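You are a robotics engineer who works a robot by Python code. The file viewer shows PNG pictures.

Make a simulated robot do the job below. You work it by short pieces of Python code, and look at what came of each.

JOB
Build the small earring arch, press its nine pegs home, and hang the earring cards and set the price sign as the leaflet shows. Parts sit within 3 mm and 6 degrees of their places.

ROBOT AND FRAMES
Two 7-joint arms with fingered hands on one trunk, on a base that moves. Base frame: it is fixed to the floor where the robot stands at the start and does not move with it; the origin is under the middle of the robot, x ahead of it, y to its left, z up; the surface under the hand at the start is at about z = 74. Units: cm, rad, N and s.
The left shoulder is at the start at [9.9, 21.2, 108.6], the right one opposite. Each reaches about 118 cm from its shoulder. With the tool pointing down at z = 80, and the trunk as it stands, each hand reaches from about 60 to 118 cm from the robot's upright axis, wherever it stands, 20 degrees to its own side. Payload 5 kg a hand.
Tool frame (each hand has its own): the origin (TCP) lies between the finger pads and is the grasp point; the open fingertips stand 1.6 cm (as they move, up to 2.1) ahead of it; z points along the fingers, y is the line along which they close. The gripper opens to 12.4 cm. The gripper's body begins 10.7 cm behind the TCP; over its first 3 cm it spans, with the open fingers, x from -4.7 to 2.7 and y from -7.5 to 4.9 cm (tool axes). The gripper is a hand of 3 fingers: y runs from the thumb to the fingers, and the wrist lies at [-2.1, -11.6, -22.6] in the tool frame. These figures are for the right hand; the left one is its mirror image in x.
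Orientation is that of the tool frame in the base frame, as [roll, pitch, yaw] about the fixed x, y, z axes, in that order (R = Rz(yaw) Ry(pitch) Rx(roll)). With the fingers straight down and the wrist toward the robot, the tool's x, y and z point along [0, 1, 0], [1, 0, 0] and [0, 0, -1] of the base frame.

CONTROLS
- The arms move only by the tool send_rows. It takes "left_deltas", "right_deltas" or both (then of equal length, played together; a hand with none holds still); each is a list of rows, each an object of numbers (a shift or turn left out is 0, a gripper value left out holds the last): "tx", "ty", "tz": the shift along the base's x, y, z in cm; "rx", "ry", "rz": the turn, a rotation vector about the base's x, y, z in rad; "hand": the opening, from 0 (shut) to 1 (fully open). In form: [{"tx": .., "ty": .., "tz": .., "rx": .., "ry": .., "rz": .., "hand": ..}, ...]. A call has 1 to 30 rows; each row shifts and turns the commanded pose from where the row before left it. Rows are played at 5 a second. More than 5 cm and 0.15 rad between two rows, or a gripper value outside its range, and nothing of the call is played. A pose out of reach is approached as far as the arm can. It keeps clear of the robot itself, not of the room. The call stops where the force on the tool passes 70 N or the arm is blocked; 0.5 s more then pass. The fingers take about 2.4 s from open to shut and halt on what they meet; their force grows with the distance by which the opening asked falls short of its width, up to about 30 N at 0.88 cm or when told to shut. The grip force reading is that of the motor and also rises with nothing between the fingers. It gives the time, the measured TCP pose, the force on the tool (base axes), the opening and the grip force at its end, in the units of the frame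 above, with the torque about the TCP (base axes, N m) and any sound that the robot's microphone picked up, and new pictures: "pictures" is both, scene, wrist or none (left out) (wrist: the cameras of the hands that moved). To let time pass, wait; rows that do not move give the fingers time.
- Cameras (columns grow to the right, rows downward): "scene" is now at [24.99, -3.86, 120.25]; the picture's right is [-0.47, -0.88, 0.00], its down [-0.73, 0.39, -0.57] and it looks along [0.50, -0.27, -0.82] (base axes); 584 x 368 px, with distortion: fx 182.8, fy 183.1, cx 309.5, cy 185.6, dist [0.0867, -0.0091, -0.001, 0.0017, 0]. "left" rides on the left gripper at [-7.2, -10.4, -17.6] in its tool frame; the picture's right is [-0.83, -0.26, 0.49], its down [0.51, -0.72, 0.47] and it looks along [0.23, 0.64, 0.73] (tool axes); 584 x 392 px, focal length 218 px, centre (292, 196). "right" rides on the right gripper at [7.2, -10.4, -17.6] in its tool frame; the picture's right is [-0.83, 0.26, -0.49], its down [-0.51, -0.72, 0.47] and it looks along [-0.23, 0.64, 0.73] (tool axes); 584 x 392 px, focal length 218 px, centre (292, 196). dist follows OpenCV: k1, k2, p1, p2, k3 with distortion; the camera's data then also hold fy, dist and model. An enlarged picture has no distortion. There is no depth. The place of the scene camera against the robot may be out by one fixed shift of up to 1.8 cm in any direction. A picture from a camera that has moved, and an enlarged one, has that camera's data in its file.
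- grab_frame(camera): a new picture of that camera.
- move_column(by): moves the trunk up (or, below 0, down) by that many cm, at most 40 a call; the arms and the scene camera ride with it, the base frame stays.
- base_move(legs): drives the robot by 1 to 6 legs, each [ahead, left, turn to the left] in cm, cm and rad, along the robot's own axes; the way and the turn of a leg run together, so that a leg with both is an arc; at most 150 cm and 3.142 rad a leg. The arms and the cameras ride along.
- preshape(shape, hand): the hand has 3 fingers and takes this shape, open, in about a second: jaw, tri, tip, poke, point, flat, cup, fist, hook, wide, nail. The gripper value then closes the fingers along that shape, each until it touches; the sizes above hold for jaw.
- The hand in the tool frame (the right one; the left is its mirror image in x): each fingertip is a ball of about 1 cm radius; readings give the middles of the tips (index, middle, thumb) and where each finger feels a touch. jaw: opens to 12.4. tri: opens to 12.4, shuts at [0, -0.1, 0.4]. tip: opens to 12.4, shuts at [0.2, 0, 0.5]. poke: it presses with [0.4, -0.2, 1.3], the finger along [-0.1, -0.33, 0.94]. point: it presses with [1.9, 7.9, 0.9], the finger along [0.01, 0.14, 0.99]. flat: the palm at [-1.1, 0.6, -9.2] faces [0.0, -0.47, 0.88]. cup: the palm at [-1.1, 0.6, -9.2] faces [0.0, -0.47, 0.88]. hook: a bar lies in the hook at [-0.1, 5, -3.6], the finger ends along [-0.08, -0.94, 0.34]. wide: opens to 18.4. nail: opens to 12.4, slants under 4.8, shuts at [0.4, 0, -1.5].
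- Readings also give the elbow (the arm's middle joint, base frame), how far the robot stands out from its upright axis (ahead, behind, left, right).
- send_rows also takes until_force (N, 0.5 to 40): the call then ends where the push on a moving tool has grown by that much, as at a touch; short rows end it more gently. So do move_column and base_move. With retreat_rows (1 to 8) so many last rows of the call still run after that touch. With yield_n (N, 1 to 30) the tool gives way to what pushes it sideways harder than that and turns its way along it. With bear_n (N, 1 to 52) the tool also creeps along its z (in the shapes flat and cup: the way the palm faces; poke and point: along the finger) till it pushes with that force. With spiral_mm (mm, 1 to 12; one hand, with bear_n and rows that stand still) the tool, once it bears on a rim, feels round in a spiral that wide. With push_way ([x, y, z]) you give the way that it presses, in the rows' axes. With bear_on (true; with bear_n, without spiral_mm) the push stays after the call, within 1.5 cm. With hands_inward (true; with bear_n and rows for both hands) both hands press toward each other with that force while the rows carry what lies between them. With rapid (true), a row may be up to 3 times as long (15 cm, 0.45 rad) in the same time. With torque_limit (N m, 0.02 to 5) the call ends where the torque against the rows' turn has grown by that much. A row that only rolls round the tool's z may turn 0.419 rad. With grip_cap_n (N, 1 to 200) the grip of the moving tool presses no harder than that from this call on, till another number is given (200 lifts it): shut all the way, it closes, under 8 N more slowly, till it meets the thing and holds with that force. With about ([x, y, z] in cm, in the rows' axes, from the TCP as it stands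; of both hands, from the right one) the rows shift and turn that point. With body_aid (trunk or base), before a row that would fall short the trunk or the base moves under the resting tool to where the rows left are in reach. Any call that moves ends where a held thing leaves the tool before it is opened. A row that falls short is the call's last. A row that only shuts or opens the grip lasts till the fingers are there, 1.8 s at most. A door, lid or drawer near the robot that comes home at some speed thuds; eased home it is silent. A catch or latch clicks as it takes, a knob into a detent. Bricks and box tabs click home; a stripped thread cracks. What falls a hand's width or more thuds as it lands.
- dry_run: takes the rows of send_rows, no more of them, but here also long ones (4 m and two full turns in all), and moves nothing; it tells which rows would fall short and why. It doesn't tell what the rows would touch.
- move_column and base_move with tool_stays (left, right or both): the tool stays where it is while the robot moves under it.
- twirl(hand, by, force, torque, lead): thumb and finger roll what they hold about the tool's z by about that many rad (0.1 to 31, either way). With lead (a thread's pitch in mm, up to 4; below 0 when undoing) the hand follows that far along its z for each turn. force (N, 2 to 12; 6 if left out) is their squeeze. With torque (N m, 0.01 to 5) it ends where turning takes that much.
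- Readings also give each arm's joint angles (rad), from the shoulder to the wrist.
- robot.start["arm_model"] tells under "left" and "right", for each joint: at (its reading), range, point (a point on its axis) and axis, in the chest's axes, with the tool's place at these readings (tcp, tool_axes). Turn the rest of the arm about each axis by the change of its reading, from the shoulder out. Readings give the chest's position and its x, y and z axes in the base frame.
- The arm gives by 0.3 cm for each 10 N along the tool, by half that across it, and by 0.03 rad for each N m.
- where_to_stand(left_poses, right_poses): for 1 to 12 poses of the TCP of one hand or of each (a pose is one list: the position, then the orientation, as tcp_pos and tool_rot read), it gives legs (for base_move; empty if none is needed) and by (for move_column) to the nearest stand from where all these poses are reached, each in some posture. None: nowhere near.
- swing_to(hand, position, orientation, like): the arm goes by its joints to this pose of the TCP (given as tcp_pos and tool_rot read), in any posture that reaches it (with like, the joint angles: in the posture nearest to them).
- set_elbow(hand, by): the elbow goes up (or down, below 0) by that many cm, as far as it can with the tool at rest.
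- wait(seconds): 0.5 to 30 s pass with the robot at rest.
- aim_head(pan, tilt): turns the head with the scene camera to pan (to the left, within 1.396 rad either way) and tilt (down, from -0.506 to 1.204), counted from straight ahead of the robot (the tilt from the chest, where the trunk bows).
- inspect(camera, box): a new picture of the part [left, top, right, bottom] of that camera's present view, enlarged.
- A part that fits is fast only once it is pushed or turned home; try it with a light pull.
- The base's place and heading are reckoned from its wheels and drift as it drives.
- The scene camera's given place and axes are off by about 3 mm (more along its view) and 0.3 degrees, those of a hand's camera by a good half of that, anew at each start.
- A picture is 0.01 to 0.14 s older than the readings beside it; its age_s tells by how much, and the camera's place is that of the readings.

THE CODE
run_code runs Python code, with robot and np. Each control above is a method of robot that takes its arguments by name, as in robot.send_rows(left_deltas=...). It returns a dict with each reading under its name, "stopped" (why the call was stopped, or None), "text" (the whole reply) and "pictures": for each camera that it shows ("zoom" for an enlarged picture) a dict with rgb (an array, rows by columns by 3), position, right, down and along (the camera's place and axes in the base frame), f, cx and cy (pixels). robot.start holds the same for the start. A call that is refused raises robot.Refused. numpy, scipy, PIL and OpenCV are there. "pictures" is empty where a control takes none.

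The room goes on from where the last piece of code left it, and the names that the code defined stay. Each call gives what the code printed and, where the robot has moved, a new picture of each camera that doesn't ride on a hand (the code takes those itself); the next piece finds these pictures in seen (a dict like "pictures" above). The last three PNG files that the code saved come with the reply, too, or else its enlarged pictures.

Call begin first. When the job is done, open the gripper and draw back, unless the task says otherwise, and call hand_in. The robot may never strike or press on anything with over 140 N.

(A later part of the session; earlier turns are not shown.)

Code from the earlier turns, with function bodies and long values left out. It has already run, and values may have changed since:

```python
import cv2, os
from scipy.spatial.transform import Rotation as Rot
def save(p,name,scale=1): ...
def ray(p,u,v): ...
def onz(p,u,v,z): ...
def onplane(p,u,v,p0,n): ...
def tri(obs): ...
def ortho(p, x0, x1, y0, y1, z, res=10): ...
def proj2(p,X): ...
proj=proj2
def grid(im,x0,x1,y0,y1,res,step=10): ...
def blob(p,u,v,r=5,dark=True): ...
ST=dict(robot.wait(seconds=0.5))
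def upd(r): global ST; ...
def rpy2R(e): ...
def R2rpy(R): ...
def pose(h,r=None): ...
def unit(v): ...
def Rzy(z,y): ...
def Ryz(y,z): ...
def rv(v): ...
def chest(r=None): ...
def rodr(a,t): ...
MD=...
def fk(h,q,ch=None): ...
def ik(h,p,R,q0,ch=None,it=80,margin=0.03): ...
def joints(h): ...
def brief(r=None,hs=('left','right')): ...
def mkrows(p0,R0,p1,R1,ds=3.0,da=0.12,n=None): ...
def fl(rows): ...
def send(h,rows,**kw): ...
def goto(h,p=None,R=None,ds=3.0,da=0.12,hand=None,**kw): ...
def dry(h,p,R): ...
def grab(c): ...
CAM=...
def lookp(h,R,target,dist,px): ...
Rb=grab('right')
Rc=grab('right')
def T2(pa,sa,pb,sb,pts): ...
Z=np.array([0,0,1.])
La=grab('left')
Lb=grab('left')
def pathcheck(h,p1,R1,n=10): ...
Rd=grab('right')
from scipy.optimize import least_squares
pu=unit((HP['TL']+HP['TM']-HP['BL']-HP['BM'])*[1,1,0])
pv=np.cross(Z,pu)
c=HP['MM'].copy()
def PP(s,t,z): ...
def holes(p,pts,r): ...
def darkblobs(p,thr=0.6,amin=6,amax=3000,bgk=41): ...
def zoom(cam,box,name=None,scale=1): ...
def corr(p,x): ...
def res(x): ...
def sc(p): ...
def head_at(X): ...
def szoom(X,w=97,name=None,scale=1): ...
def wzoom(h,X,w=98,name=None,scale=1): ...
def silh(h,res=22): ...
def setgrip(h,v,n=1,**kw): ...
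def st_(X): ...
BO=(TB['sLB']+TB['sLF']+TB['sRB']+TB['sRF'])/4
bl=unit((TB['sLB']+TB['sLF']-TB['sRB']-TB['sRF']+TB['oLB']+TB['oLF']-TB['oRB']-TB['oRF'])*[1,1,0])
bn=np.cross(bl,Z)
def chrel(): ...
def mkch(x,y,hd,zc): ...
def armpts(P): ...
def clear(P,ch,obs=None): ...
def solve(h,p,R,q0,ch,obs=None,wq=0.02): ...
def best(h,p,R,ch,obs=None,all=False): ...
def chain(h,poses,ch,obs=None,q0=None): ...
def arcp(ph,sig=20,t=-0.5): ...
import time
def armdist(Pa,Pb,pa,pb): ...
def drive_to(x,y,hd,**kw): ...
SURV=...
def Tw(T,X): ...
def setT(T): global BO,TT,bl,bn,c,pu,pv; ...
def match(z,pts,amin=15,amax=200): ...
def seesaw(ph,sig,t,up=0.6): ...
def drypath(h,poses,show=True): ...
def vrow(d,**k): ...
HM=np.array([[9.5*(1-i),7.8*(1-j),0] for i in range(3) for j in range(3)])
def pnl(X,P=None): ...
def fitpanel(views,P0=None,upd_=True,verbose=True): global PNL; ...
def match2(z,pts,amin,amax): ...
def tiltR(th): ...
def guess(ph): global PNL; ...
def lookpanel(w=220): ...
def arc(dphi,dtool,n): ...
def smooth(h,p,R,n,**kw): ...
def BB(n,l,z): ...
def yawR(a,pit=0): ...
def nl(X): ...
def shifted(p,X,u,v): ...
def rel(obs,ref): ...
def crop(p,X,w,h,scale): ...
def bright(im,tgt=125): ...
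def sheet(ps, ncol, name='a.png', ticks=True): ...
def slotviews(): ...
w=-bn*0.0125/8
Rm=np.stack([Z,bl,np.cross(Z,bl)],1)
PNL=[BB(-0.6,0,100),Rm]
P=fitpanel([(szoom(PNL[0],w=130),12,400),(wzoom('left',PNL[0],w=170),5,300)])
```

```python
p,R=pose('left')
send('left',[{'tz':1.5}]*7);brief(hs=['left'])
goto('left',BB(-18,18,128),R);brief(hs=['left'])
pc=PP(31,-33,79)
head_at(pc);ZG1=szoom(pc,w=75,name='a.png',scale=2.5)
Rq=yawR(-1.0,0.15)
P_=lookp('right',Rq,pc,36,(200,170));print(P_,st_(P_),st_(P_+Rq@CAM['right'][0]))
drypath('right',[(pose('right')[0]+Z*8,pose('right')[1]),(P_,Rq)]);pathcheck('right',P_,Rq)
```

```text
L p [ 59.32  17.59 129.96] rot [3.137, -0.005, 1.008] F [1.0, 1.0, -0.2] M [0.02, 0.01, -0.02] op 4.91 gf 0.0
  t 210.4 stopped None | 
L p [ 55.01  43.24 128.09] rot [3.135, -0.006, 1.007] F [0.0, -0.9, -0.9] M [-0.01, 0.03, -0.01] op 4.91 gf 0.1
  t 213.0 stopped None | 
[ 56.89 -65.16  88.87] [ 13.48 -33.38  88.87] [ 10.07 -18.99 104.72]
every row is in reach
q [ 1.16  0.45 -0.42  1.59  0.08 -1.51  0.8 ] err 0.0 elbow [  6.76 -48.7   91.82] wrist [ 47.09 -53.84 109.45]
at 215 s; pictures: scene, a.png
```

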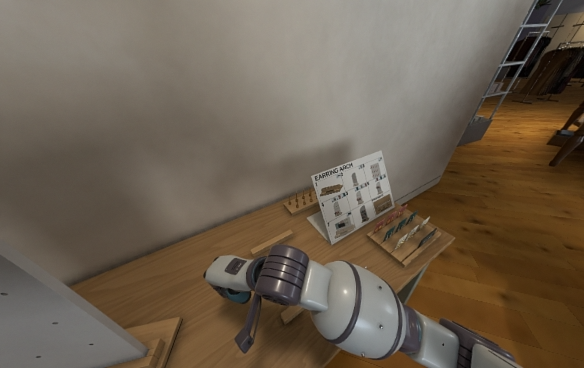

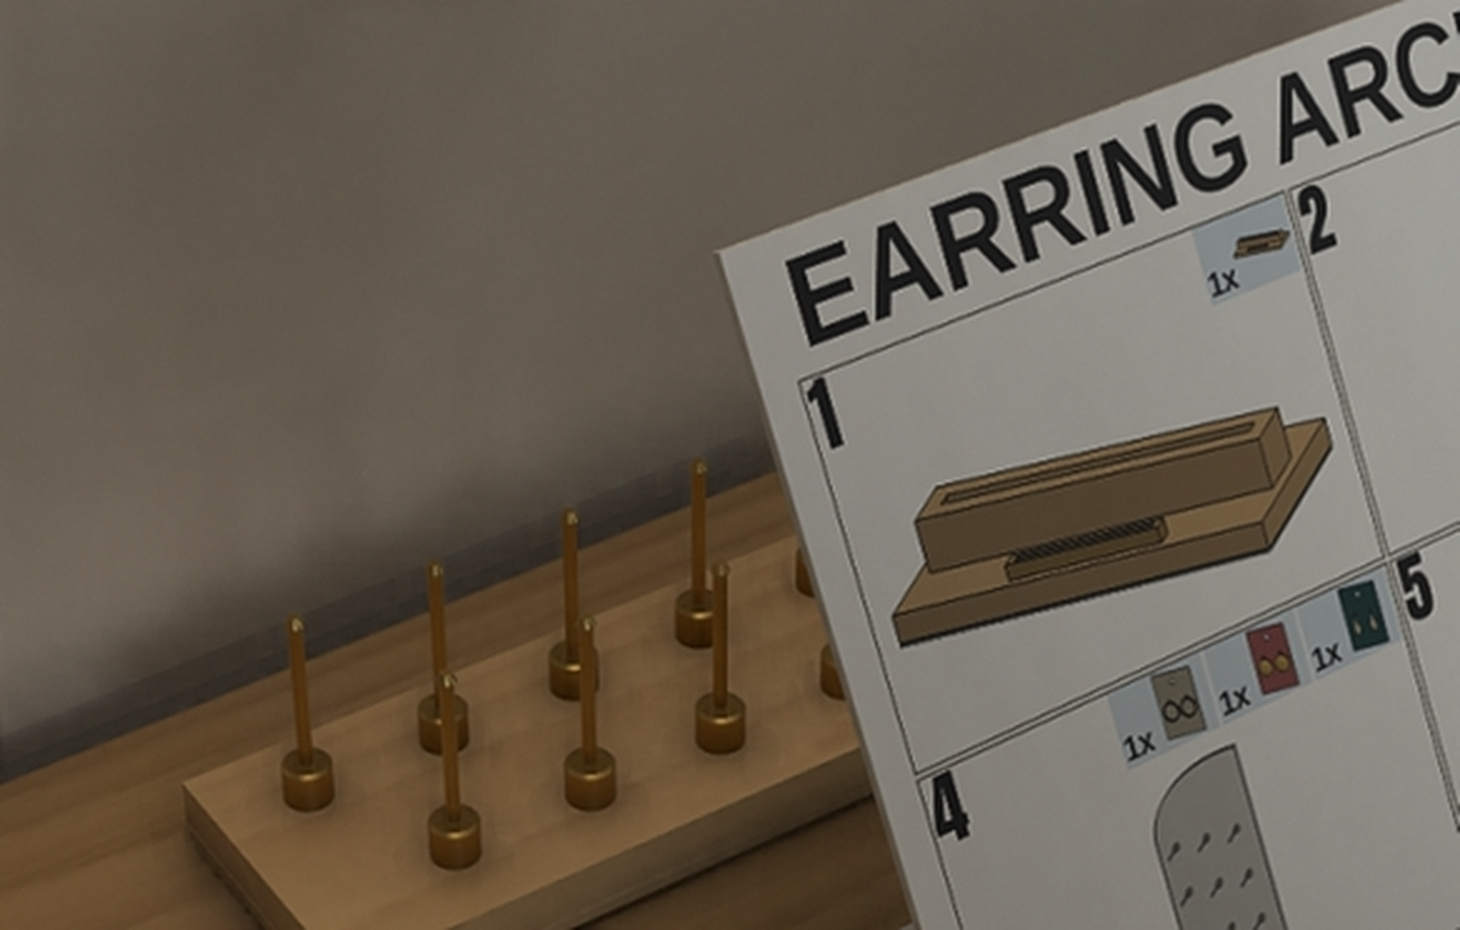

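```python
def sts(X): X=np.array(X)-SURV['c'];return np.array([X@SURV['pu'],X@SURV['pv'],X[2]])
LTR,e=tri([(Rc,478/1.5,166/1.5),(Rb,606/2,178/2),(Lb,711/2,64/2)]);print('TR',sts(LTR),e)
LBR,e=tri([(Rc,380/1.5,326/1.5),(Rb,503/2,433/2)]);print('BR',sts(LBR),e)
LBL,e=tri([(Rc,106/1.5,170/1.5),(Lb,767/2,271/2)]);print('BL',sts(LBL),e)
LTL,e=tri([(Rd,478/1.5,175/1.5),(Lb,593/2,150/2)]);print('TL',sts(LTL),e)
print('foot',sts(onz(La,816/1.5,179/1.5,74.4)))
for u,v in[(308,790),(455,850),(443,735),(590,790),(720,735),(700,628)]: print(st_(onz(ZG1,u/2.5,v/2.5,76.7)))
```

```text
TR [ 12.08 -61.61 100.64] [0.2532924396514134, 0.17597245040693793, 0.0944815027226783]
BR [ -3.   -61.66  74.26] [0.05783476895239636, 0.05783476895240962]
BL [ -3.03 -19.69  74.8 ] [0.2158224528502574, 0.2158224528502697]
TL [ 12.64 -20.11 100.6 ] [0.07144487764383858, 0.07144487764383317]
foot [ 16.48 -19.68  74.4 ]
[ 27.86 -16.98  76.7 ]
[ 23.56 -18.97  76.7 ]
[ 27.79 -21.15  76.7 ]
[ 23.57 -23.19  76.7 ]
[ 23.49 -27.37  76.7 ]
[ 27.72 -29.6   76.7 ]
at 215 s; pictures: none, as the robot has not moved
```

```python
def rodrN(a,t):
    K=np.array([[0,-a[2],a[1]],[a[2],0,-a[0]],[-a[1],a[0],0]]);t=np.asarray(t)[:,None,None]
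    return np.eye(3)+np.sin(t)*K+(1-np.cos(t))*(K@K)
def pk1(w,u,v):
    u=u-np.outer(u@w,w);v=v-np.outer(v@w,w);return np.arctan2(np.cross(u,v)@w,(u*v).sum(1))
def decomp(w1,w2,w3,Rs):
    N=len(Rs);v=Rs@w3;u=w3;d=w1@w2
    al=(d*(w2@u)-v@w1)/(d*d-1);be=(d*(v@w1)-w2@u)/(d*d-1);cr=np.cross(w1,w2)
    g2=(1-al**2-be**2-2*al*be*d)/(cr@cr);g=np.sqrt(np.clip(g2,0,None));out=[]
    pp=unit(np.cross(w3,[0.3,0.5,0.8]))
    for sg in(1,-1):
        zz=np.outer(al,w1)+np.outer(be,w2)+sg*np.outer(g,cr)
        t2=pk1(w2,np.tile(u,(N,1)),zz);t1=pk1(w1,zz,v)
        R3=np.transpose(rodrN(w1,t1)@rodrN(w2,t2),(0,2,1))@Rs
        t3=pk1(w3,np.tile(pp,(N,1)),R3@pp);out.append(np.stack([t1,t2,t3],1))
    return out
for h in MD:
    m=MD[h];m['S']=m['pt'][1];m['W']=m['pt'][5];m['Wt']=m['R'].T@(m['W']-m['tcp'])
    q4=np.linspace(m['rng'][3,0],m['rng'][3,1],200);Wq=rodrN(m['ax'][3],q4-m['at'][3])@(m['W']-m['pt'][3])+m['pt'][3]
    d=np.linalg.norm(Wq-m['S'],axis=1);i=d.argmax();m['q4']=q4[i:][::-1];m['d4']=d[i:][::-1]
    print(h,m['d4'][[0,-1]],m['q4'][[0,-1]])
PSI=np.linspace(-np.pi,np.pi,72,endpoint=False)
def aik(h,p,R,ch):
    m=MD[h];cp,cR=ch;Wc=cR.T@(np.array(p)+R@m['Wt']-cp);v=Wc-m['S'];d=np.linalg.norm(v)
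    if d<m['d4'][0] or d>m['d4'][-1]-0.5: return None
    q4=np.interp(d,m['d4'],m['q4']);R4=rodr(m['ax'][3],q4-m['at'][3])
    u=R4@(m['W']-m['pt'][3])+m['pt'][3]-m['S'];ax=np.cross(u,v);R0=rodr(unit(ax),np.arctan2(np.linalg.norm(ax),u@v))
    Rs=rodrN(v/d,PSI)@R0;Rw=np.transpose(Rs@R4,(0,2,1))@(cR.T@R@m['R'].T)
    A=decomp(*m['ax'][:3],Rs);B=decomp(*m['ax'][4:],Rw);Q=[];I=[]
    for a in A:
        for b in B: Q.append(np.hstack([a,np.full((len(a),1),q4-m['at'][3]),b])+m['at']);I.append(np.arange(len(a)))
    Q=np.vstack(Q);I=np.concatenate(I);mid=m['rng'].mean(1);Q=(Q-mid+np.pi)%(2*np.pi)-np.pi+mid
    mg=np.minimum(Q-m['rng'][:,0],m['rng'][:,1]-Q).min(1);ok=mg>0
    if not ok.any(): return None
    Q,I,mg=Q[ok],I[ok],mg[ok]
    E=(Rs[I]@(m['pt'][3]-m['S'])+m['S'])@cR.T+cp;F=(Rs[I]@(R4@(m['pt'][4]-m['pt'][3])+m['pt'][3]-m['S'])+m['S'])@cR.T+cp
    S=np.tile(cR@m['S']+cp,(len(E),1));W=np.tile(cR@Wc+cp,(len(E),1))
    X=np.stack([S*0.4+E*0.6,E,F,F*0.55+W*0.45,F*0.25+W*0.75,W],1)
    return Q,mg,X
RAD=np.array([7,6,5.5,8.5,6.5,5.5])
def boxd(a,lo,hi): 
    d=np.maximum(np.array(lo)-a,a-np.array(hi));return np.linalg.norm(np.clip(d,0,None),axis=-1)+np.minimum(d.max(-1),0)
def env(X,pegs=True):
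    Y=X-c;s=Y@pu;t=Y@pv;z=X[...,2];A=np.stack([s,t,z],-1);Yb=X-BO*[1,1,0];B=np.stack([Yb@bn,Yb@bl,z],-1)
    u=(s+3)*0.504+(z-74.3)*0.864;w=(s+3)*0.864-(z-74.3)*0.504
    D=dict(table=boxd(A,[-28,-66,70],[36,80,74.2]),wall=37.7-s,leaf=boxd(np.stack([u,w,t],-1),[0,-0.2,-61.7],[30.6,0.5,-19.6]),
      tray=boxd(A,[-26,-63,74],[-7,-35,82.6]),riser=boxd(A,[-16,-9,74],[14.5,9,76.6]),
      panel=boxd(B,[-5.8 if pegs else -0.6,-12.5,76],[0.6,12.5,112 if pegs else 125.5]),top=boxd(B,[-0.6,-12.5,76],[0.6,12.5,125.5]),base=boxd(B,[-8,-15,74],[8,15,79.8]))
    return D
def envmin(X,**k): return np.min(list(env(X,**k).values()),0)
def selfd(X,ch):
    cp,cR=ch;Q=(X-cp)@cR;body=np.where(Q[...,2]<12,np.hypot(Q[...,0]/0.8,Q[...,1])-17,20)
    hdp=cp+np.array([0,0,19])+unit(cR[:,0]*[1,1,0])*9
    return np.minimum(body,np.linalg.norm(X-hdp,axis=-1)-12)
def score(h,p,R,ch,q0=None):
    o=aik(h,p,R,ch)
    if o is None: return -1,None
    Q,mg,X=o;cl=np.minimum((envmin(X)-RAD).min(1),(selfd(X[:,1:],ch)-RAD[1:]).min(1)+2)
    s=np.minimum(np.minimum(mg/0.4,cl/5),1.2)
    s2=s-(0 if q0 is None else 0.15*np.linalg.norm(Q-q0,axis=1))
    i=s2.argmax();return s[i],dict(q=Q[i],mg=round(float(mg[i]),2),cl=round(float(cl[i]),1),elb=X[i,1])
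p,R=pose('right');o=aik('right',p,R,chest());i=np.linalg.norm(o[0]-joints('right'),axis=1).argmin();print(o[0][i],joints('right'))
t0=time.time();print(score('right',p,R,chest()),time.time()-t0)
```

```text
left [35.43 92.28] [2.51 0.16]
right [35.43 92.29] [2.51 0.16]
[ 0.92  0.42 -0.89  2.28  0.4  -1.23  0.34] [ 0.91  0.41 -0.88  2.28  0.4  -1.24  0.33]
(np.float64(0.5724652036812261), {'q': array([ 2.31,  0.36, -2.34,  2.28,  0.02, -0.84,  1.95]), 'mg': 0.23, 'cl': 16.0, 'elb': array([ 22.02, -51.36, 132.97])}) 0.00806117057800293
at 215 s; pictures: none, as the robot has not moved
```

```python
PEG=[(27.8,-17-4.2*i) for i in range(5)]+[(23.55,-19-4.2*i) for i in range(4)]
def handpts(h):
    sx=1 if h=='right' else -1
    P=[(7.2,-10.4,-17.6,2.5),(0,4,-10,1.8),(-2,4,-10,1.8),(0,-3.5,-10,2),(-1,-5,-15,3),(0,4,-4,1.2),(-1.4,4,-4,1.2),(0,-4,-6,1.2),(-2.1+4,-11.6,-22.6,4),(-2.1-4,-11.6,-22.6,4)]
    P=np.array(P,float);P[:,0]*=sx;return P
def handcl(h,p,R,**k):
    P=handpts(h);return (envmin(P[:,:3]@R.T+p,**k)-P[:,3]).min()
def pickR(al,be):
    y=pu*np.cos(al)-pv*np.sin(al);return rv(y*be)@Rzy(-Z,y)
def insR(ro,be):
    y=-Z*np.cos(ro)+bl*np.sin(ro);return rv(y*be)@Rzy(bn,y)
for h in('right','left'):
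    for al in(30,45,60,75,90,120):
        print(h,al,[round(min(handcl(h,PP(s,t,79),pickR(np.radians(al),np.radians(be))) for s,t in PEG),1) for be in(-30,-15,0,15,30)])
res_=[];t0=time.time()
for h,al,be in[('right',58,0),('left',58,0),('left',90,0)]:
  Rp_=pickR(np.radians(al),np.radians(be))
  for s in(-52,-60,-70):
    for t in(-10,5,20,35,50):
      for hd in(-0.9,-0.5,-0.16,0.2,0.5):
        for zc in(112,125,133):
            X=PP(s,t,0);ch=mkch(X[0],X[1],hd,zc)
            a=1.2
            for ss,tt in(PEG[4],PEG[8],PEG[0]):
                a=min(a,score(h,PP(ss,tt,79),Rp_,ch)[0])
                if a<0.2: break
            if a<0.2: continue
            bb=[]
            for ro in(-135,-90,-45,0,45,90,135):
                b=1.2
                for l,z in[(7.8,109.5),(-7.8,90.5),(7.8,90.5),(-7.8,109.5)]:
                    b=min(b,score(h,BB(-4,l,z),insR(np.radians(ro),np.radians(be)),ch)[0])
                    if b<0.1: break
                bb.append((round(b,2),ro))
            res_.append((round(min(a,max(bb)[0]),2),h,al,s,t,hd,zc,round(a,2),sorted(bb)[::-1][:3]))
for r_ in sorted(res_)[::-1][:25]: print(str(r_).replace('np.float64',''))
print(time.time()-t0)
```

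```text
right 30 [np.float64(-0.2), np.float64(-2.0), np.float64(-2.1), np.float64(-4.2), np.float64(-4.3)]
right 45 [np.float64(1.7), np.float64(-0.9), np.float64(-2.6), np.float64(-4.0), np.float64(-3.6)]
right 60 [np.float64(-0.4), np.float64(1.2), np.float64(-3.2), np.float64(-4.3), np.float64(-2.8)]
right 75 [np.float64(-4.4), np.float64(-1.0), np.float64(-1.9), np.float64(-2.9), np.float64(-3.8)]
right 90 [np.float64(-7.6), np.float64(-4.1), np.float64(0.2), np.float64(-4.3), np.float64(-2.9)]
right 120 [np.float64(-11.1), np.float64(-7.8), np.float64(-4.0), np.float64(0.1), np.float64(3.7)]
left 30 [np.float64(1.3), np.float64(-1.2), np.float64(-3.2), np.float64(-2.9), np.float64(-3.9)]
left 45 [np.float64(0.5), np.float64(0.2), np.float64(-2.4), np.float64(-2.7), np.float64(-4.1)]
left 60 [np.float64(-2.7), np.float64(1.5), np.float64(-1.2), np.float64(-3.3), np.float64(-4.3)]
left 75 [np.float64(-7.1), np.float64(-2.4), np.float64(0.4), np.float64(-3.7), np.float64(-3.0)]
left 90 [np.float64(-10.7), np.float64(-5.8), np.float64(-0.2), np.float64(-1.0), np.float64(-4.2)]
left 120 [np.float64(-14.3), np.float64(-10.1), np.float64(-5.2), np.float64(0.1), np.float64(3.5)]
((0.45), 'left', 90, -52, 20, -0.9, 133, (0.45), [((0.5), -135), ((0.27), -90), ((0.06), 90)])
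((0.45), 'left', 90, -52, 5, -0.16, 112, (0.45), [((0.5), -90), ((0.43), -135), ((0.26), -45)])
((0.45), 'left', 90, -52, 5, -0.5, 133, (0.45), [((0.88), -90), ((0.82), -135), ((0.42), -45)])
((0.45), 'left', 90, -52, 5, -0.5, 125, (0.45), [((0.76), -135), ((0.68), -90), ((0.29), -45)])
((0.45), 'left', 90, -52, 5, -0.5, 112, (0.45), [((0.56), -90), ((0.49), -135), ((0.31), -45)])
((0.45), 'left', 90, -52, 5, -0.9, 133, (0.45), [((1.05), -90), ((0.82), -135), ((0.59), -45)])
((0.45), 'left', 90, -52, 5, -0.9, 125, (0.45), [((0.95), -90), ((0.82), -135), ((0.57), -45)])
((0.45), 'left', 90, -52, 5, -0.9, 112, (0.45), [((0.92), -90), ((0.82), -135), ((0.67), -45)])
((0.45), 'left', 90, -52, -10, -0.16, 133, (0.45), [(1.2, -45), ((1.03), -90), ((0.7), 0)])
((0.45), 'left', 90, -52, -10, -0.16, 125, (0.45), [((1.19), -90), ((1.12), -45), ((0.82), -135)])
((0.45), 'left', 90, -52, -10, -0.16, 112, (0.45), [(1.2, -90), ((1.08), -45), ((0.82), -135)])
((0.45), 'left', 90, -52, -10, -0.5, 133, (0.45), [(1.2, -45), ((0.85), -90), ((0.68), 0)])
((0.45), 'left', 90, -52, -10, -0.5, 125, (0.45), [((1.18), -45), ((0.92), -90), ((0.72), -135)])
((0.45), 'left', 90, -52, -10, -0.5, 112, (0.45), [((1.08), -45), ((0.96), -90), ((0.82), -135)])
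((0.45), 'left', 90, -52, -10, -0.9, 133, (0.45), [((0.88), 0), ((0.88), -45), ((0.73), 90)])
((0.45), 'left', 90, -52, -10, -0.9, 125, (0.45), [((0.86), 0), ((0.84), -45), ((0.58), 90)])
((0.45), 'left', 90, -52, -10, -0.9, 112, (0.45), [((1.02), 0), ((0.75), -45), ((0.6), 45)])
((0.45), 'left', 90, -60, 5, -0.5, 125, (0.45), [((0.91), -90), ((0.82), -135), ((0.52), -45)])
((0.45), 'left', 90, -60, 5, -0.5, 112, (0.45), [((0.78), -90), ((0.7), -135), ((0.52), -45)])
((0.45), 'left', 90, -60, 5, -0.9, 133, (0.45), [(1.2, -90), ((0.82), -135), ((0.77), -45)])
((0.45), 'left', 90, -60, 5, -0.9, 125, (0.45), [((1.12), -90), ((0.82), -135), ((0.72), -45)])
((0.45), 'left', 90, -60, 5, -0.9, 112, (0.45), [((1.07), -90), ((0.82), -135), ((0.8), -45)])
((0.45), 'left', 90, -60, -10, -0.16, 112, (0.45), [(1.2, -45), (1.2, -90), ((0.82), -135)])
((0.45), 'left', 90, -60, -10, -0.5, 133, (0.45), [(1.2, -45), ((0.88), 0), ((0.81), -90)])
((0.45), 'left', 90, -60, -10, -0.5, 125, (0.45), [(1.2, -45), ((0.96), -90), ((0.78), 0)])
8.882227897644043
at 215 s; pictures: none, as the robot has not moved
```

```python
def drawsph(p,X,r,scale=2):
    im=cv2.resize(bright(p['rgb'],110),None,fx=scale,fy=scale,interpolation=cv2.INTER_CUBIC)
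    for x,rr in zip(X,r):
        d=unit(x-p['position']);a=unit(np.cross(d,Z));b=np.cross(d,a);t=np.linspace(0,2*np.pi,40)
        uv=proj(p,x+rr*(np.outer(np.cos(t),a)+np.outer(np.sin(t),b)))*scale
        cv2.polylines(im,[uv.astype(np.int32)],True,(0,255,0),1)
    return im
def armX(h):
    p,R,P,A=fk(h,joints(h));S,E,F,W=P[1],P[3],P[4],P[5]
    return np.array([S*0.4+E*0.6,E,F,F*0.55+W*0.45,F*0.25+W*0.75,W]),A
goto('right',[55,-25,112],yawR(-0.6),ds=4);brief(hs=['right'])
X,A=armX('right');p,R=pose('right');s_=head_at(X[5]-Z*8)
Hp=handpts('right')[:8]
z=szoom(X[5]*0.7+X[3]*0.3-Z*7,w=330)
im=drawsph(z,np.vstack([X[2:],Hp[:,:3]@R.T+p]),list(RAD[2:])+list(Hp[:,3]),2.4)
uv=proj(z,[X[5]+A[5]*k for k in(-6,-4,-2,0,2,4,6)])*2.4
for u in uv: cv2.circle(im,tuple(u.astype(int)),3,(255,0,0),-1)
save(im,'a.png');print(A[5]@R,joints('right'))
```

```text
R p [ 54.89 -24.94 112.11] rot [-3.137, 0.003, 0.967] F [-0.9, 0.5, 0.3] M [-0.04, 0.0, -0.04] op 0.0 gf 0.1
  t 217.0 stopped None | 
[-0.27  0.77 -0.58] [ 1.77  0.37 -1.01  2.    0.79 -2.01  1.29]
at 218 s; pictures: scene, a.png
```

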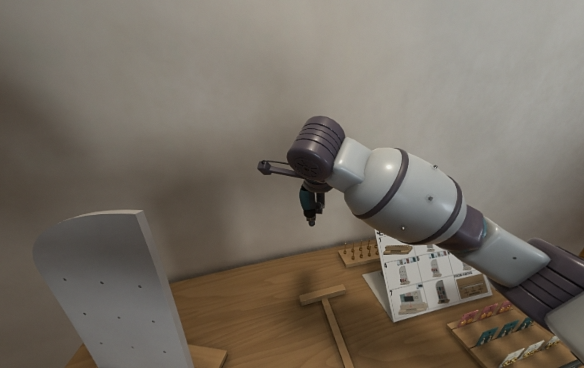

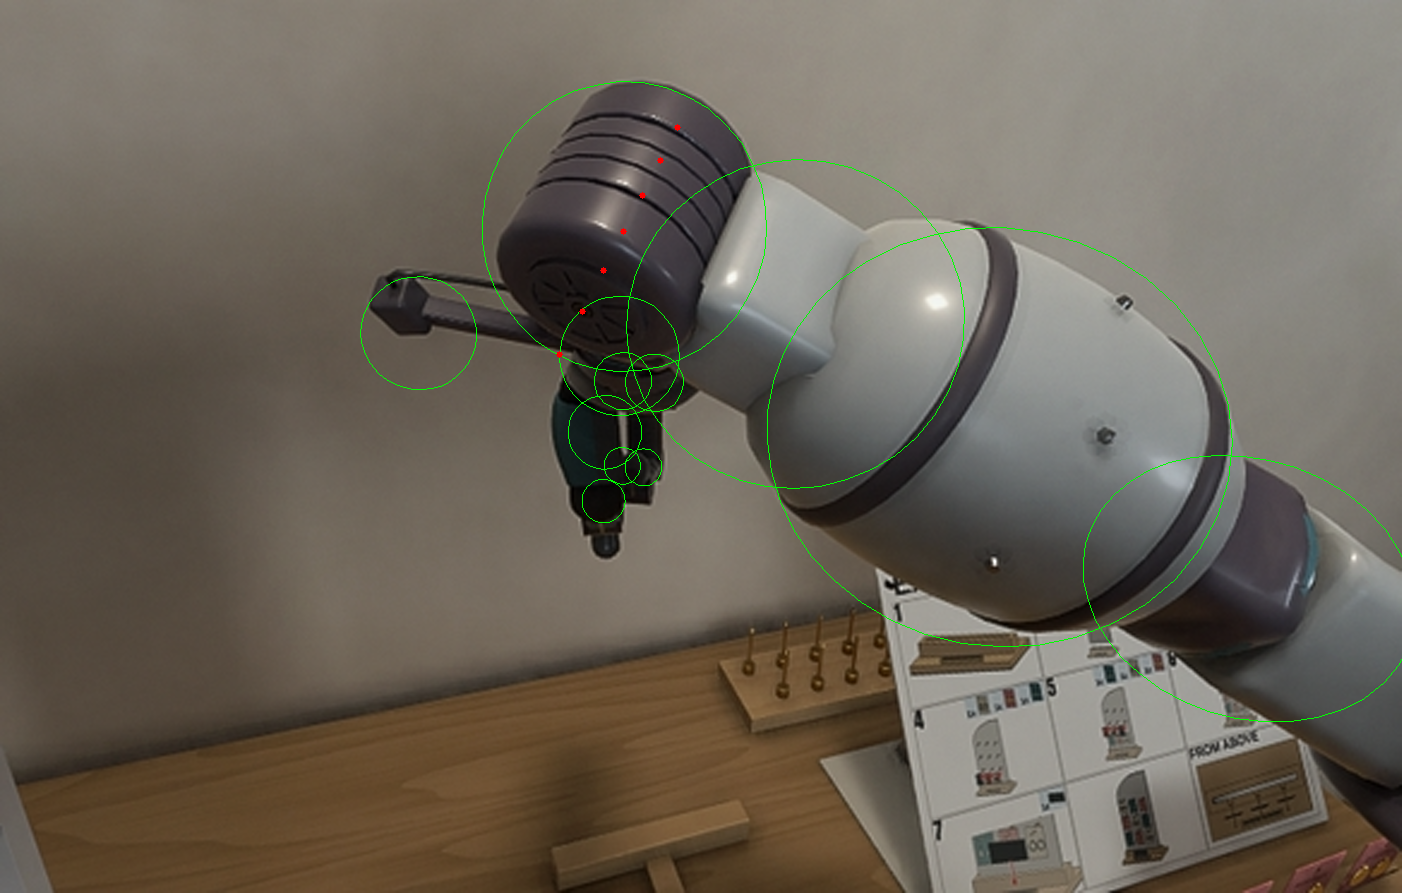

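```python
RAD=np.array([7,6,5.5,8.2,7,5.5])
def handpts(h):
    P=np.array([(7.4,-11,-18.3,2.0),(3.5,-9,-17,1.2),(0,4,-10,1.6),(-2,4,-10,1.6),(0,-3.5,-10,2),(-1,-5,-15,3),(-1.5,0,-12.5,2.5),(0,4,-4,1.2),(-1.4,4,-4,1.2),(0,-4,-6,1.2)],float)
    if h=='left': P[:,0]*=-1
    return P
res_=[];t0=time.time();h='right'
opts=[(al,be) for al in(60,70,110,120,135) for be in(-15,0,15,30)]
okopt={k:[(al,be) for al,be in opts if handcl(h,PP(*PEG[k],79.2),pickR(np.radians(al),np.radians(be)))>2] for k in(4,8)};print(okopt)
for s in(-50,-56,-62):
    for t in(5,15,25,35,45):
      for hd in(-0.9,-0.6,-0.3,0,0.3):
        for zc in(117,125,133):
            X=PP(s,t,0);ch=mkch(X[0],X[1],hd,zc)
            pk_=[max((round(float(score(h,PP(*PEG[k],79.2),pickR(np.radians(al),np.radians(be)),ch)[0]),2),al,be) for al,be in okopt[k]) for k in(4,8)]
            a=min(pk_)[0]
            if a<0.15: continue
            bb=[]
            for ro in(-135,-90,-45,0,45,90,135):
                b=1.2
                for l,z in[(7.8,109.5),(-7.8,90.5),(7.8,90.5),(-7.8,109.5)]:
                    b=min(b,score(h,BB(-4,l,z),insR(np.radians(ro),0),ch)[0])
                    if b<0.1: break
                bb.append((round(float(b),2),ro))
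            lf=round(float(score('left',BB(0,0,120),Rzy(-Z,bn),ch)[0]),2)
            res_.append((round(min(a,max(bb)[0]),2),s,t,hd,zc,pk_,sorted(bb)[::-1][:3],lf))
for r_ in sorted(res_)[::-1][:25]: print(r_)
print(time.time()-t0)
```

```text
{4: [(60, -15), (60, 0), (60, 15), (60, 30), (70, 0), (70, 15), (70, 30), (110, 30), (120, 30), (135, 30)], 8: [(60, -15), (60, 0), (60, 15), (70, -15), (70, 0), (70, 15), (70, 30), (110, 15), (110, 30), (120, 15), (120, 30), (135, 15), (135, 30)]}
(0.98, -62, 15, 0.3, 133, [(1.02, 135, 30), (0.98, 135, 30)], [(0.98, 90), (0.79, 45), (0.69, 135)], 1.2)
(0.86, -56, 15, 0.3, 133, [(1.1, 135, 30), (1.14, 135, 15)], [(0.86, 90), (0.7, 45), (0.61, 135)], 1.2)
(0.75, -62, 25, 0, 133, [(0.75, 135, 30), (0.83, 135, 30)], [(0.85, 90), (0.78, 135), (0.68, 45)], 1.2)
(0.75, -62, 15, 0.3, 125, [(1.1, 135, 30), (1.1, 135, 30)], [(0.75, 45), (0.66, 90), (0.43, 135)], 1.2)
(0.73, -50, 15, 0.3, 133, [(1.07, 135, 30), (1.07, 135, 15)], [(0.73, 90), (0.49, 45), (0.44, 135)], 1.1)
(0.72, -62, 25, 0.3, 133, [(1.08, 135, 30), (1.07, 135, 30)], [(0.72, 135), (0.64, 45), (0.54, 90)], 1.2)
(0.7, -50, 35, -0.3, 133, [(0.85, 135, 30), (0.82, 135, 15)], [(0.7, 135), (0.37, 45), (0.29, 90)], 0.07)
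(0.69, -56, 25, 0, 133, [(1.04, 135, 30), (0.99, 135, 15)], [(0.69, 135), (0.69, 90), (0.5, 45)], 0.87)
(0.67, -62, 25, 0, 125, [(1.03, 135, 30), (0.89, 135, 15)], [(0.67, 45), (0.57, 90), (0.55, 135)], 1.2)
(0.64, -62, 5, 0.3, 133, [(0.91, 135, 30), (0.85, 135, 15)], [(0.64, 90), (0.48, 45), (0.27, 135)], 1.2)
(0.63, -50, 25, 0, 133, [(0.9, 135, 30), (0.89, 135, 15)], [(0.63, 135), (0.57, 90), (0.31, 45)], 0.51)
(0.63, -56, 35, 0, 133, [(1.09, 135, 30), (1.11, 135, 30)], [(0.63, 135), (0.43, 0), (0.28, 45)], 0.81)
(0.63, -56, 15, 0.3, 125, [(1.1, 135, 30), (1.19, 135, 15)], [(0.63, 45), (0.51, 90), (0.23, 135)], 1.2)
(0.62, -62, 5, 0.3, 125, [(0.99, 135, 30), (0.97, 135, 15)], [(0.62, 90), (0.57, 45), (0.35, 135)], 1.2)
(0.58, -56, 25, 0.3, 133, [(1.1, 135, 30), (1.2, 135, 15)], [(0.58, 135), (0.5, 45), (0.46, 0)], 1.2)
(0.58, -56, 5, 0.3, 133, [(0.94, 135, 30), (0.92, 135, 15)], [(0.58, 90), (0.42, 45), (0.28, 135)], 1.2)
(0.58, -62, 35, 0.3, 133, [(1.03, 135, 30), (1.1, 135, 30)], [(0.58, 0), (0.51, 135), (0.36, -45)], 1.2)
(0.54, -62, 35, -0.3, 117, [(0.83, 135, 30), (0.77, 135, 30)], [(0.54, 45), (0.41, 135), (0.27, 90)], 0.94)
(0.54, -62, 15, 0.3, 117, [(1.1, 135, 30), (1.11, 135, 15)], [(0.54, 45), (0.46, 0), (0.32, 90)], 1.2)
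(0.52, -50, 15, 0.3, 125, [(1.1, 60, -15), (1.07, 135, 15)], [(0.52, 45), (0.44, 90), (0.03, 135)], 1.07)
(0.51, -62, 5, 0.3, 117, [(0.96, 135, 30), (0.98, 135, 15)], [(0.51, 45), (0.4, 90), (0.17, 135)], 1.2)
(0.5, -50, 35, 0, 133, [(1.1, 135, 30), (1.2, 135, 15)], [(0.5, 135), (0.4, 0), (0.13, 45)], 0.44)
(0.5, -56, 25, 0, 125, [(0.98, 135, 30), (0.95, 135, 15)], [(0.5, 45), (0.41, 90), (0.28, 135)], 0.86)
(0.5, -62, 15, 0, 133, [(0.73, 135, 30), (0.7, 135, 30)], [(0.5, 90), (0.3, 45), (0.25, 135)], 1.2)
(0.49, -56, 35, -0.3, 125, [(0.85, 135, 30), (0.79, 135, 15)], [(0.49, 135), (0.31, 45), (0.19, 90)], 0.44)
43.55853629112244
at 218 s; pictures: none, as the robot has not moved
```

```python
res_=[];t0=time.time();h='right'
opts=[(al,be) for al in(55,62,70,110,120,135) for be in(-15,0,15,25)]
okopt={k:[(al,be) for al,be in opts if handcl(h,PP(*PEG[k],79.2),pickR(np.radians(al),np.radians(be)))>1.9] for k in(4,8)}
for s in(-50,-56,-62):
    for t in(10,18,26,34):
      for hd in(-0.2,0.1,0.35,0.6):
        for zc in(121,127,133):
            X=PP(s,t,0);ch=mkch(X[0],X[1],hd,zc)
            lf=round(float(score('left',BB(0,0,120),Rzy(-Z,bn),ch)[0]),2)
            if lf<0.5: continue
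            for be in(-15,0,15,25):
                pk_=[max([(round(float(score(h,PP(*PEG[k],79.2),pickR(np.radians(al),np.radians(be)),ch)[0]),2),al) for al,b2 in okopt[k] if b2==be]) for k in(4,8)]
                a=min(pk_)[0]
                if a<0.3: continue
                bb=[]
                for ro in(0,30,60,90,120):
                    b=1.2
                    for l,z in[(-7.8,109.5),(7.8,109.5),(-7.8,90.5),(7.8,90.5)]:
                        b=min(b,score(h,BB(-5,l,z),insR(np.radians(ro),np.radians(be)),ch)[0])
                        if b<0.2: break
                    bb.append((round(float(b),2),ro))
                res_.append((round(min(a,max(bb)[0]),2),be,s,t,hd,zc,pk_,sorted(bb)[::-1][:3],lf))
for be in(-15,0,15,25):
    for r_ in sorted([r for r in res_ if r[1]==be])[::-1][:7]: print(r_)
print(time.time()-t0)
```

```text
(0.88, -15, -56, 10, 0.6, 133, [(1.15, 62), (0.92, 70)], [(0.88, 60), (0.81, 90), (0.63, 30)], 1.2)
(0.85, -15, -50, 10, 0.6, 133, [(1.2, 62), (0.97, 70)], [(0.85, 60), (0.67, 90), (0.57, 30)], 1.2)
(0.81, -15, -56, 18, 0.35, 133, [(0.92, 62), (0.81, 70)], [(0.92, 90), (0.71, 30), (0.7, 60)], 1.2)
(0.79, -15, -50, 18, 0.35, 133, [(1.07, 62), (0.96, 70)], [(0.79, 90), (0.64, 60), (0.63, 30)], 1.1)
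(0.76, -15, -56, 10, 0.35, 133, [(0.91, 62), (0.76, 70)], [(0.85, 90), (0.82, 60), (0.66, 30)], 1.2)
(0.75, -15, -62, 18, 0.6, 133, [(0.85, 62), (0.77, 70)], [(0.75, 90), (0.64, 0), (0.55, 30)], 1.2)
(0.74, -15, -62, 10, 0.6, 133, [(0.89, 62), (0.74, 70)], [(0.96, 60), (0.93, 90), (0.77, 30)], 1.2)
(0.75, 25, -50, 10, 0.35, 133, [(0.9, 120), (0.91, 135)], [(0.75, 120), (0.59, 90), (0.48, 60)], 1.2)
(0.74, 25, -56, 10, 0.35, 133, [(0.74, 120), (1.01, 135)], [(0.86, 120), (0.79, 90), (0.6, 60)], 1.2)
(0.72, 25, -56, 10, 0.35, 127, [(0.82, 120), (1.03, 135)], [(0.72, 90), (0.65, 120), (0.47, 60)], 1.2)
(0.71, 25, -56, 18, 0.35, 133, [(0.81, 120), (1.16, 135)], [(0.71, 60), (0.5, 90), (0.42, 120)], 1.2)
(0.71, 25, -62, 18, 0.6, 133, [(0.75, 120), (1.12, 135)], [(0.71, 60), (0.4, 30), (0.33, 90)], 1.2)
(0.7, 25, -56, 10, 0.6, 133, [(0.87, 120), (1.2, 135)], [(0.7, 60), (0.68, 90), (0.59, 120)], 1.2)
(0.69, 25, -62, 10, 0.6, 133, [(0.69, 120), (1.05, 135)], [(0.84, 60), (0.78, 90), (0.68, 120)], 1.2)
52.62708926200867
at 218 s; pictures: none, as the robot has not moved
```

```python
def cur_cl(h,**k):
    X,_=armX(h);p,R=pose(h);return round(float((envmin(X,**k)-RAD).min()),1),round(float(handcl(h,p,R,**k)),1)
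if drypath('right',[([30,-55,120],yawR(-1.0)),([0,-65,118],yawR(-1.4))]):
    goto('right',[30,-55,120],yawR(-1.0),ds=4);goto('right',[0,-65,118],yawR(-1.4),ds=4);brief(hs=['right'])
    X=PP(-56,18,0);print(X)
    upd(robot.move_column(by=8));r=drive_to(X[0],X[1],0.35);brief();print(ST['robot x, y, heading'],chrel())
    head_at(BB(0,0,98))
```

```text
every row is in reach
R p [ -0.06 -64.94 118.1 ] rot [3.138, 0.001, 0.171] F [0.0, -0.1, 0.6] M [0.03, -0.03, 0.0] op 0.0 gf 0.0
  t 223.4 stopped None | 
[-2.88 -2.75  0.  ]
L p [  7.48  69.   136.12] rot [3.141, -0.002, 1.871] F [0.0, -0.2, -0.2] M [0.02, 0.01, -0.04] op 4.91 gf 0.1
R p [ 54.06 -43.45 126.  ] rot [-3.141, -0.002, 1.032] F [0.2, 0.5, -0.4] M [-0.02, 0.0, -0.02] op 0.0 gf 0.0
  t 227.9 stopped None | 
[-2.88, -2.93, 0.35] (np.float64(1.916865630175508), np.float64(133.83999999999997), np.float64(0.29099125139929644))
at 229 s; pictures: scene
```

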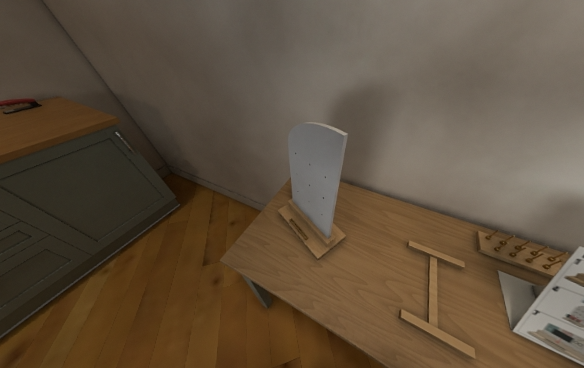

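```python
from scipy.ndimage import map_coordinates,gaussian_filter
def gray(p):
    if '_g' not in p: p['_g']=np.asarray(p['rgb']).astype(np.float32).mean(2)
    return p['_g']
def samp(p,X,ch=None):
    sh=X.shape[:-1];uv=proj(p,X.reshape(-1,3))-0.5
    g=gray(p) if ch is None else ch
    return map_coordinates(g,[uv[:,1],uv[:,0]],order=1,cval=np.nan).reshape(sh)
def holefit(p,X,e1,e2,r0=0.31,search=0.8):
    # circle on the plane (X,e1,e2); returns pixel of the centre, radius, quality
    a=np.arange(-search-0.7,search+0.7,0.03);A,B=np.meshgrid(a,a,indexing='ij')
    im=samp(p,X+A[...,None]*e1+B[...,None]*e2)
    if np.isnan(im).mean()>0.3: return None
    bg=np.nanmedian(im);im=np.nan_to_num(im,nan=bg);d=np.minimum(np.abs(im-bg)/bg,0.25).astype(np.float32)
    k=np.arange(-0.6,0.601,0.03);rr=np.hypot(*np.meshgrid(k,k));K=((rr<r0)/(rr<r0).sum()-((rr>r0+0.06)&(rr<0.6))/((rr>r0+0.06)&(rr<0.6)).sum()*1.5).astype(np.float32)
    resp=cv2.filter2D(d,-1,K);resp[(np.abs(A)>search)|(np.abs(B)>search)]=-9
    i=np.unravel_index(resp.argmax(),resp.shape);cx=np.array([A[i],B[i]])
    if resp[i]<0.08: return None
    th=np.linspace(0,2*np.pi,48,endpoint=False);rs=np.arange(r0-0.14,r0+0.2,0.008);r=r0
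    for it in range(2):
        Pp=X+(cx[0]+np.outer(np.cos(th),rs))[...,None]*e1+(cx[1]+np.outer(np.sin(th),rs))[...,None]*e2
        pr=np.nan_to_num(samp(p,Pp),nan=bg);g=np.gradient(gaussian_filter(pr,(0,1.5)),axis=1);j=g[:,2:-2].argmax(1)+2
        wt=np.clip(g[np.arange(len(th)),j],0,None);wt=np.sqrt(wt/(wt.max()+1e-9))
        pts=cx+np.stack([np.cos(th),np.sin(th)],1)*rs[j][:,None]
        s=least_squares(lambda x:(np.linalg.norm(pts-x[:2],axis=1)-x[2])*wt,[*cx,r],loss='cauchy',f_scale=0.015);cx=s.x[:2];r=s.x[2]
    Xc=X+cx[0]*e1+cx[1]*e2
    return proj(p,Xc)[0],r,float(np.median(np.abs(s.fun))),Xc
def allholes(p,search=0.8,idx=range(9)):
    out={}
    for i in idx:
        X=pnl(HM[i]);uv=proj(p,X)[0]
        if not(8<uv[0]<576 and 8<uv[1]<p['rgb'].shape[0]-8): continue
        o=holefit(p,X,PNL[1][:,0],PNL[1][:,1],search=search)
        if o is not None and 0.24<o[1]<0.38 and o[2]<0.025: out[i]=o
    return out
z=szoom(PNL[0],w=97,name='a.png',scale=2.5)
o=allholes(z,2.5)
for i,v in o.items(): print(i,np.round(v[1],3),round(v[2],3),PNL[1].T@(v[3]-pnl(HM[i])))
```

```text
1 0.333 0.01 [-1.33  1.38  0.  ]
2 0.334 0.01 [-1.28  1.13 -0.  ]
3 0.325 0.013 [-1.76  1.88  0.  ]
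4 0.323 0.009 [-1.69  1.57  0.  ]
5 0.321 0.01 [-1.62  1.3  -0.  ]
6 0.331 0.023 [-2.27  2.14  0.  ]
7 0.323 0.022 [-2.13  1.78 -0.  ]
at 229 s; pictures: a.png
```

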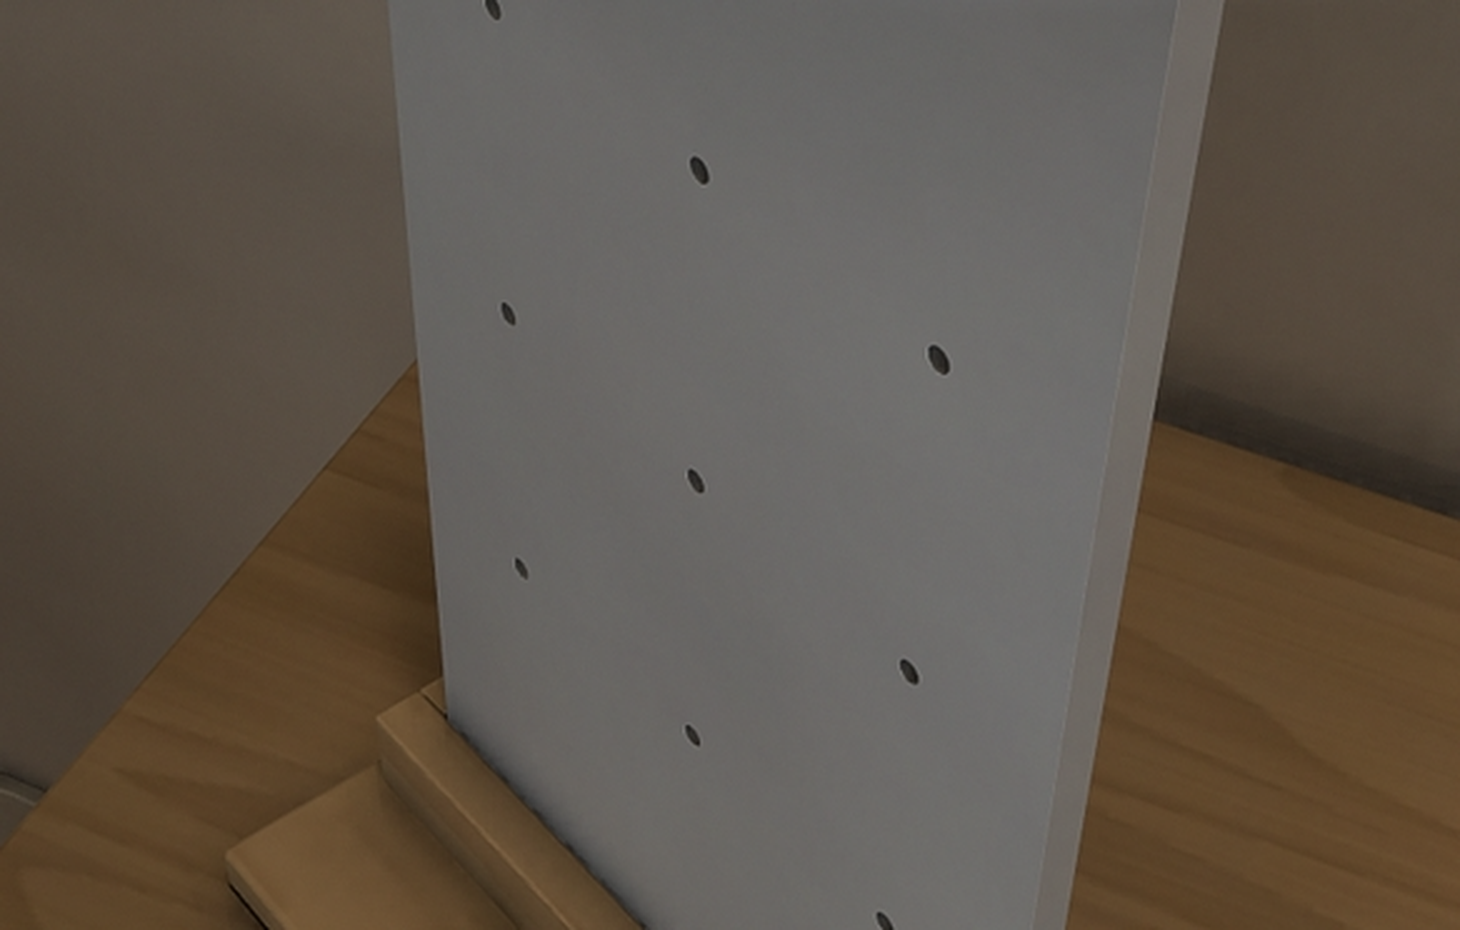

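```python
def fitT(views):
    # planar drift, applied to the panel and all frames
    global PNL
    P0=PNL
    def mk(x): return [Tw(x,P0[0]),rv([0,0,x[2]])@P0[1]]
    s=least_squares(lambda x:np.concatenate([(proj(p,pnl(HM[list(o)],mk(x)))-np.array([v[0] for v in o.values()])).ravel() for p,o in views]),np.zeros(3),loss='soft_l1')
    applyT(s.x);print('drift',np.round(s.x,4).tolist(),'rms',np.std(s.fun))
def applyT(x):
    global PNL,c,pu,pv,BO,bn,bl
    Rz=rv([0,0,x[2]]);PNL=[Tw(x,PNL[0]),Rz@PNL[1]];c=Tw(x,c);BO=Tw(x,BO);pu=Rz@pu;pv=Rz@pv;bn=Rz@bn;bl=Rz@bl
fitT([(z,o)])
def sim(h,poses,q=None,n=6,**k):
    # least-motion prediction of the arm along straight legs: worst clearance and joint margin
    q=joints(h) if q is None else q;p0,R0,_,_=fk(h,q);wc=99;wm=9;we=0;wh=99
    for p1,R1 in poses:
        w=Rot.from_matrix(R1@R0.T).as_rotvec();m=max(n,int(np.linalg.norm(w)/0.12),int(np.linalg.norm(p1-p0)/4))
        for s in np.linspace(0,1,m+1)[1:]:
            pp=p0+(np.array(p1)-p0)*s;RR=rv(w*s)@R0;q,e=ik(h,pp,RR,q);_,_,P,_=fk(h,q);S,E,F,W=P[1],P[3],P[4],P[5]
            X=np.array([S*0.4+E*0.6,E,F,F*0.55+W*0.45,F*0.25+W*0.75,W])
            wc=min(wc,(envmin(X,**k)-RAD).min());wh=min(wh,handcl(h,pp,RR,**k));we=max(we,e);wm=min(wm,np.minimum(q-MD[h]['rng'][:,0],MD[h]['rng'][:,1]-q).min())
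        p0,R0=np.array(p1),R1
    return dict(arm=round(float(wc),1),hand=round(float(wh),1),mg=round(float(wm),2),err=round(float(we),1),q=q)
ch=chest();be=np.radians(-15)
print(joints('right'))
for ro in(30,60,90):
    print(ro,score('right',BB(-12,0,100),insR(np.radians(ro),be),ch,joints('right')))
for k,al in((0,62),(4,62),(5,70),(8,70)):
    print(k,score('right',PP(*PEG[k],79.2),pickR(np.radians(al),be),ch))
```

```text
drift [-0.6053, 0.6874, 0.0077] rms 1.112160480535282
[ 1.31  2.04 -0.78  2.34  1.32 -1.43  1.33]
30 (np.float64(0.7359283788386601), {'q': array([ 0.57, -0.11, -0.98,  1.88,  2.19,  1.71,  1.59]), 'mg': 0.29, 'cl': 9.0, 'elb': array([19.03, -8.4 , 88.34])})
60 (np.float64(1.0721516720739088), {'q': array([ 0.61,  0.03, -1.11,  1.87,  2.04,  1.55,  2.16]), 'mg': 0.43, 'cl': 8.1, 'elb': array([ 22.82, -13.57,  88.27])})
90 (np.float64(1.1979609377149159), {'q': array([ 0.66,  0.08, -1.21,  1.76, -1.39, -1.52, -0.39]), 'mg': 0.48, 'cl': 8.8, 'elb': array([ 25.42, -15.03,  88.99])})
0 (np.float64(1.2), {'q': array([ 0.81,  0.09,  0.81,  1.41, -0.92, -1.48,  0.61]), 'mg': 0.49, 'cl': 6.5, 'elb': array([ 34.56, -18.77,  93.41])})
4 (np.float64(0.9262570092801188), {'q': array([ 1.73,  0.29,  2.17,  1.28, -2.19, -0.39,  0.39]), 'mg': 0.39, 'cl': 4.6, 'elb': array([ 55.29, -21.  , 125.42])})
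5 (np.float64(1.1155273903274487), {'q': array([ 0.81,  0.04,  0.89,  1.48, -1.  , -1.51,  0.64]), 'mg': 0.45, 'cl': 9.1, 'elb': array([ 33.69, -16.85,  92.99])})
8 (np.float64(0.8157806572279188), {'q': array([ 1.79,  0.25,  2.23,  1.39, -2.37, -0.38,  0.63]), 'mg': 0.34, 'cl': 4.1, 'elb': array([ 55.57, -18.96, 127.77])})
at 229 s; pictures: none, as the robot has not moved
```

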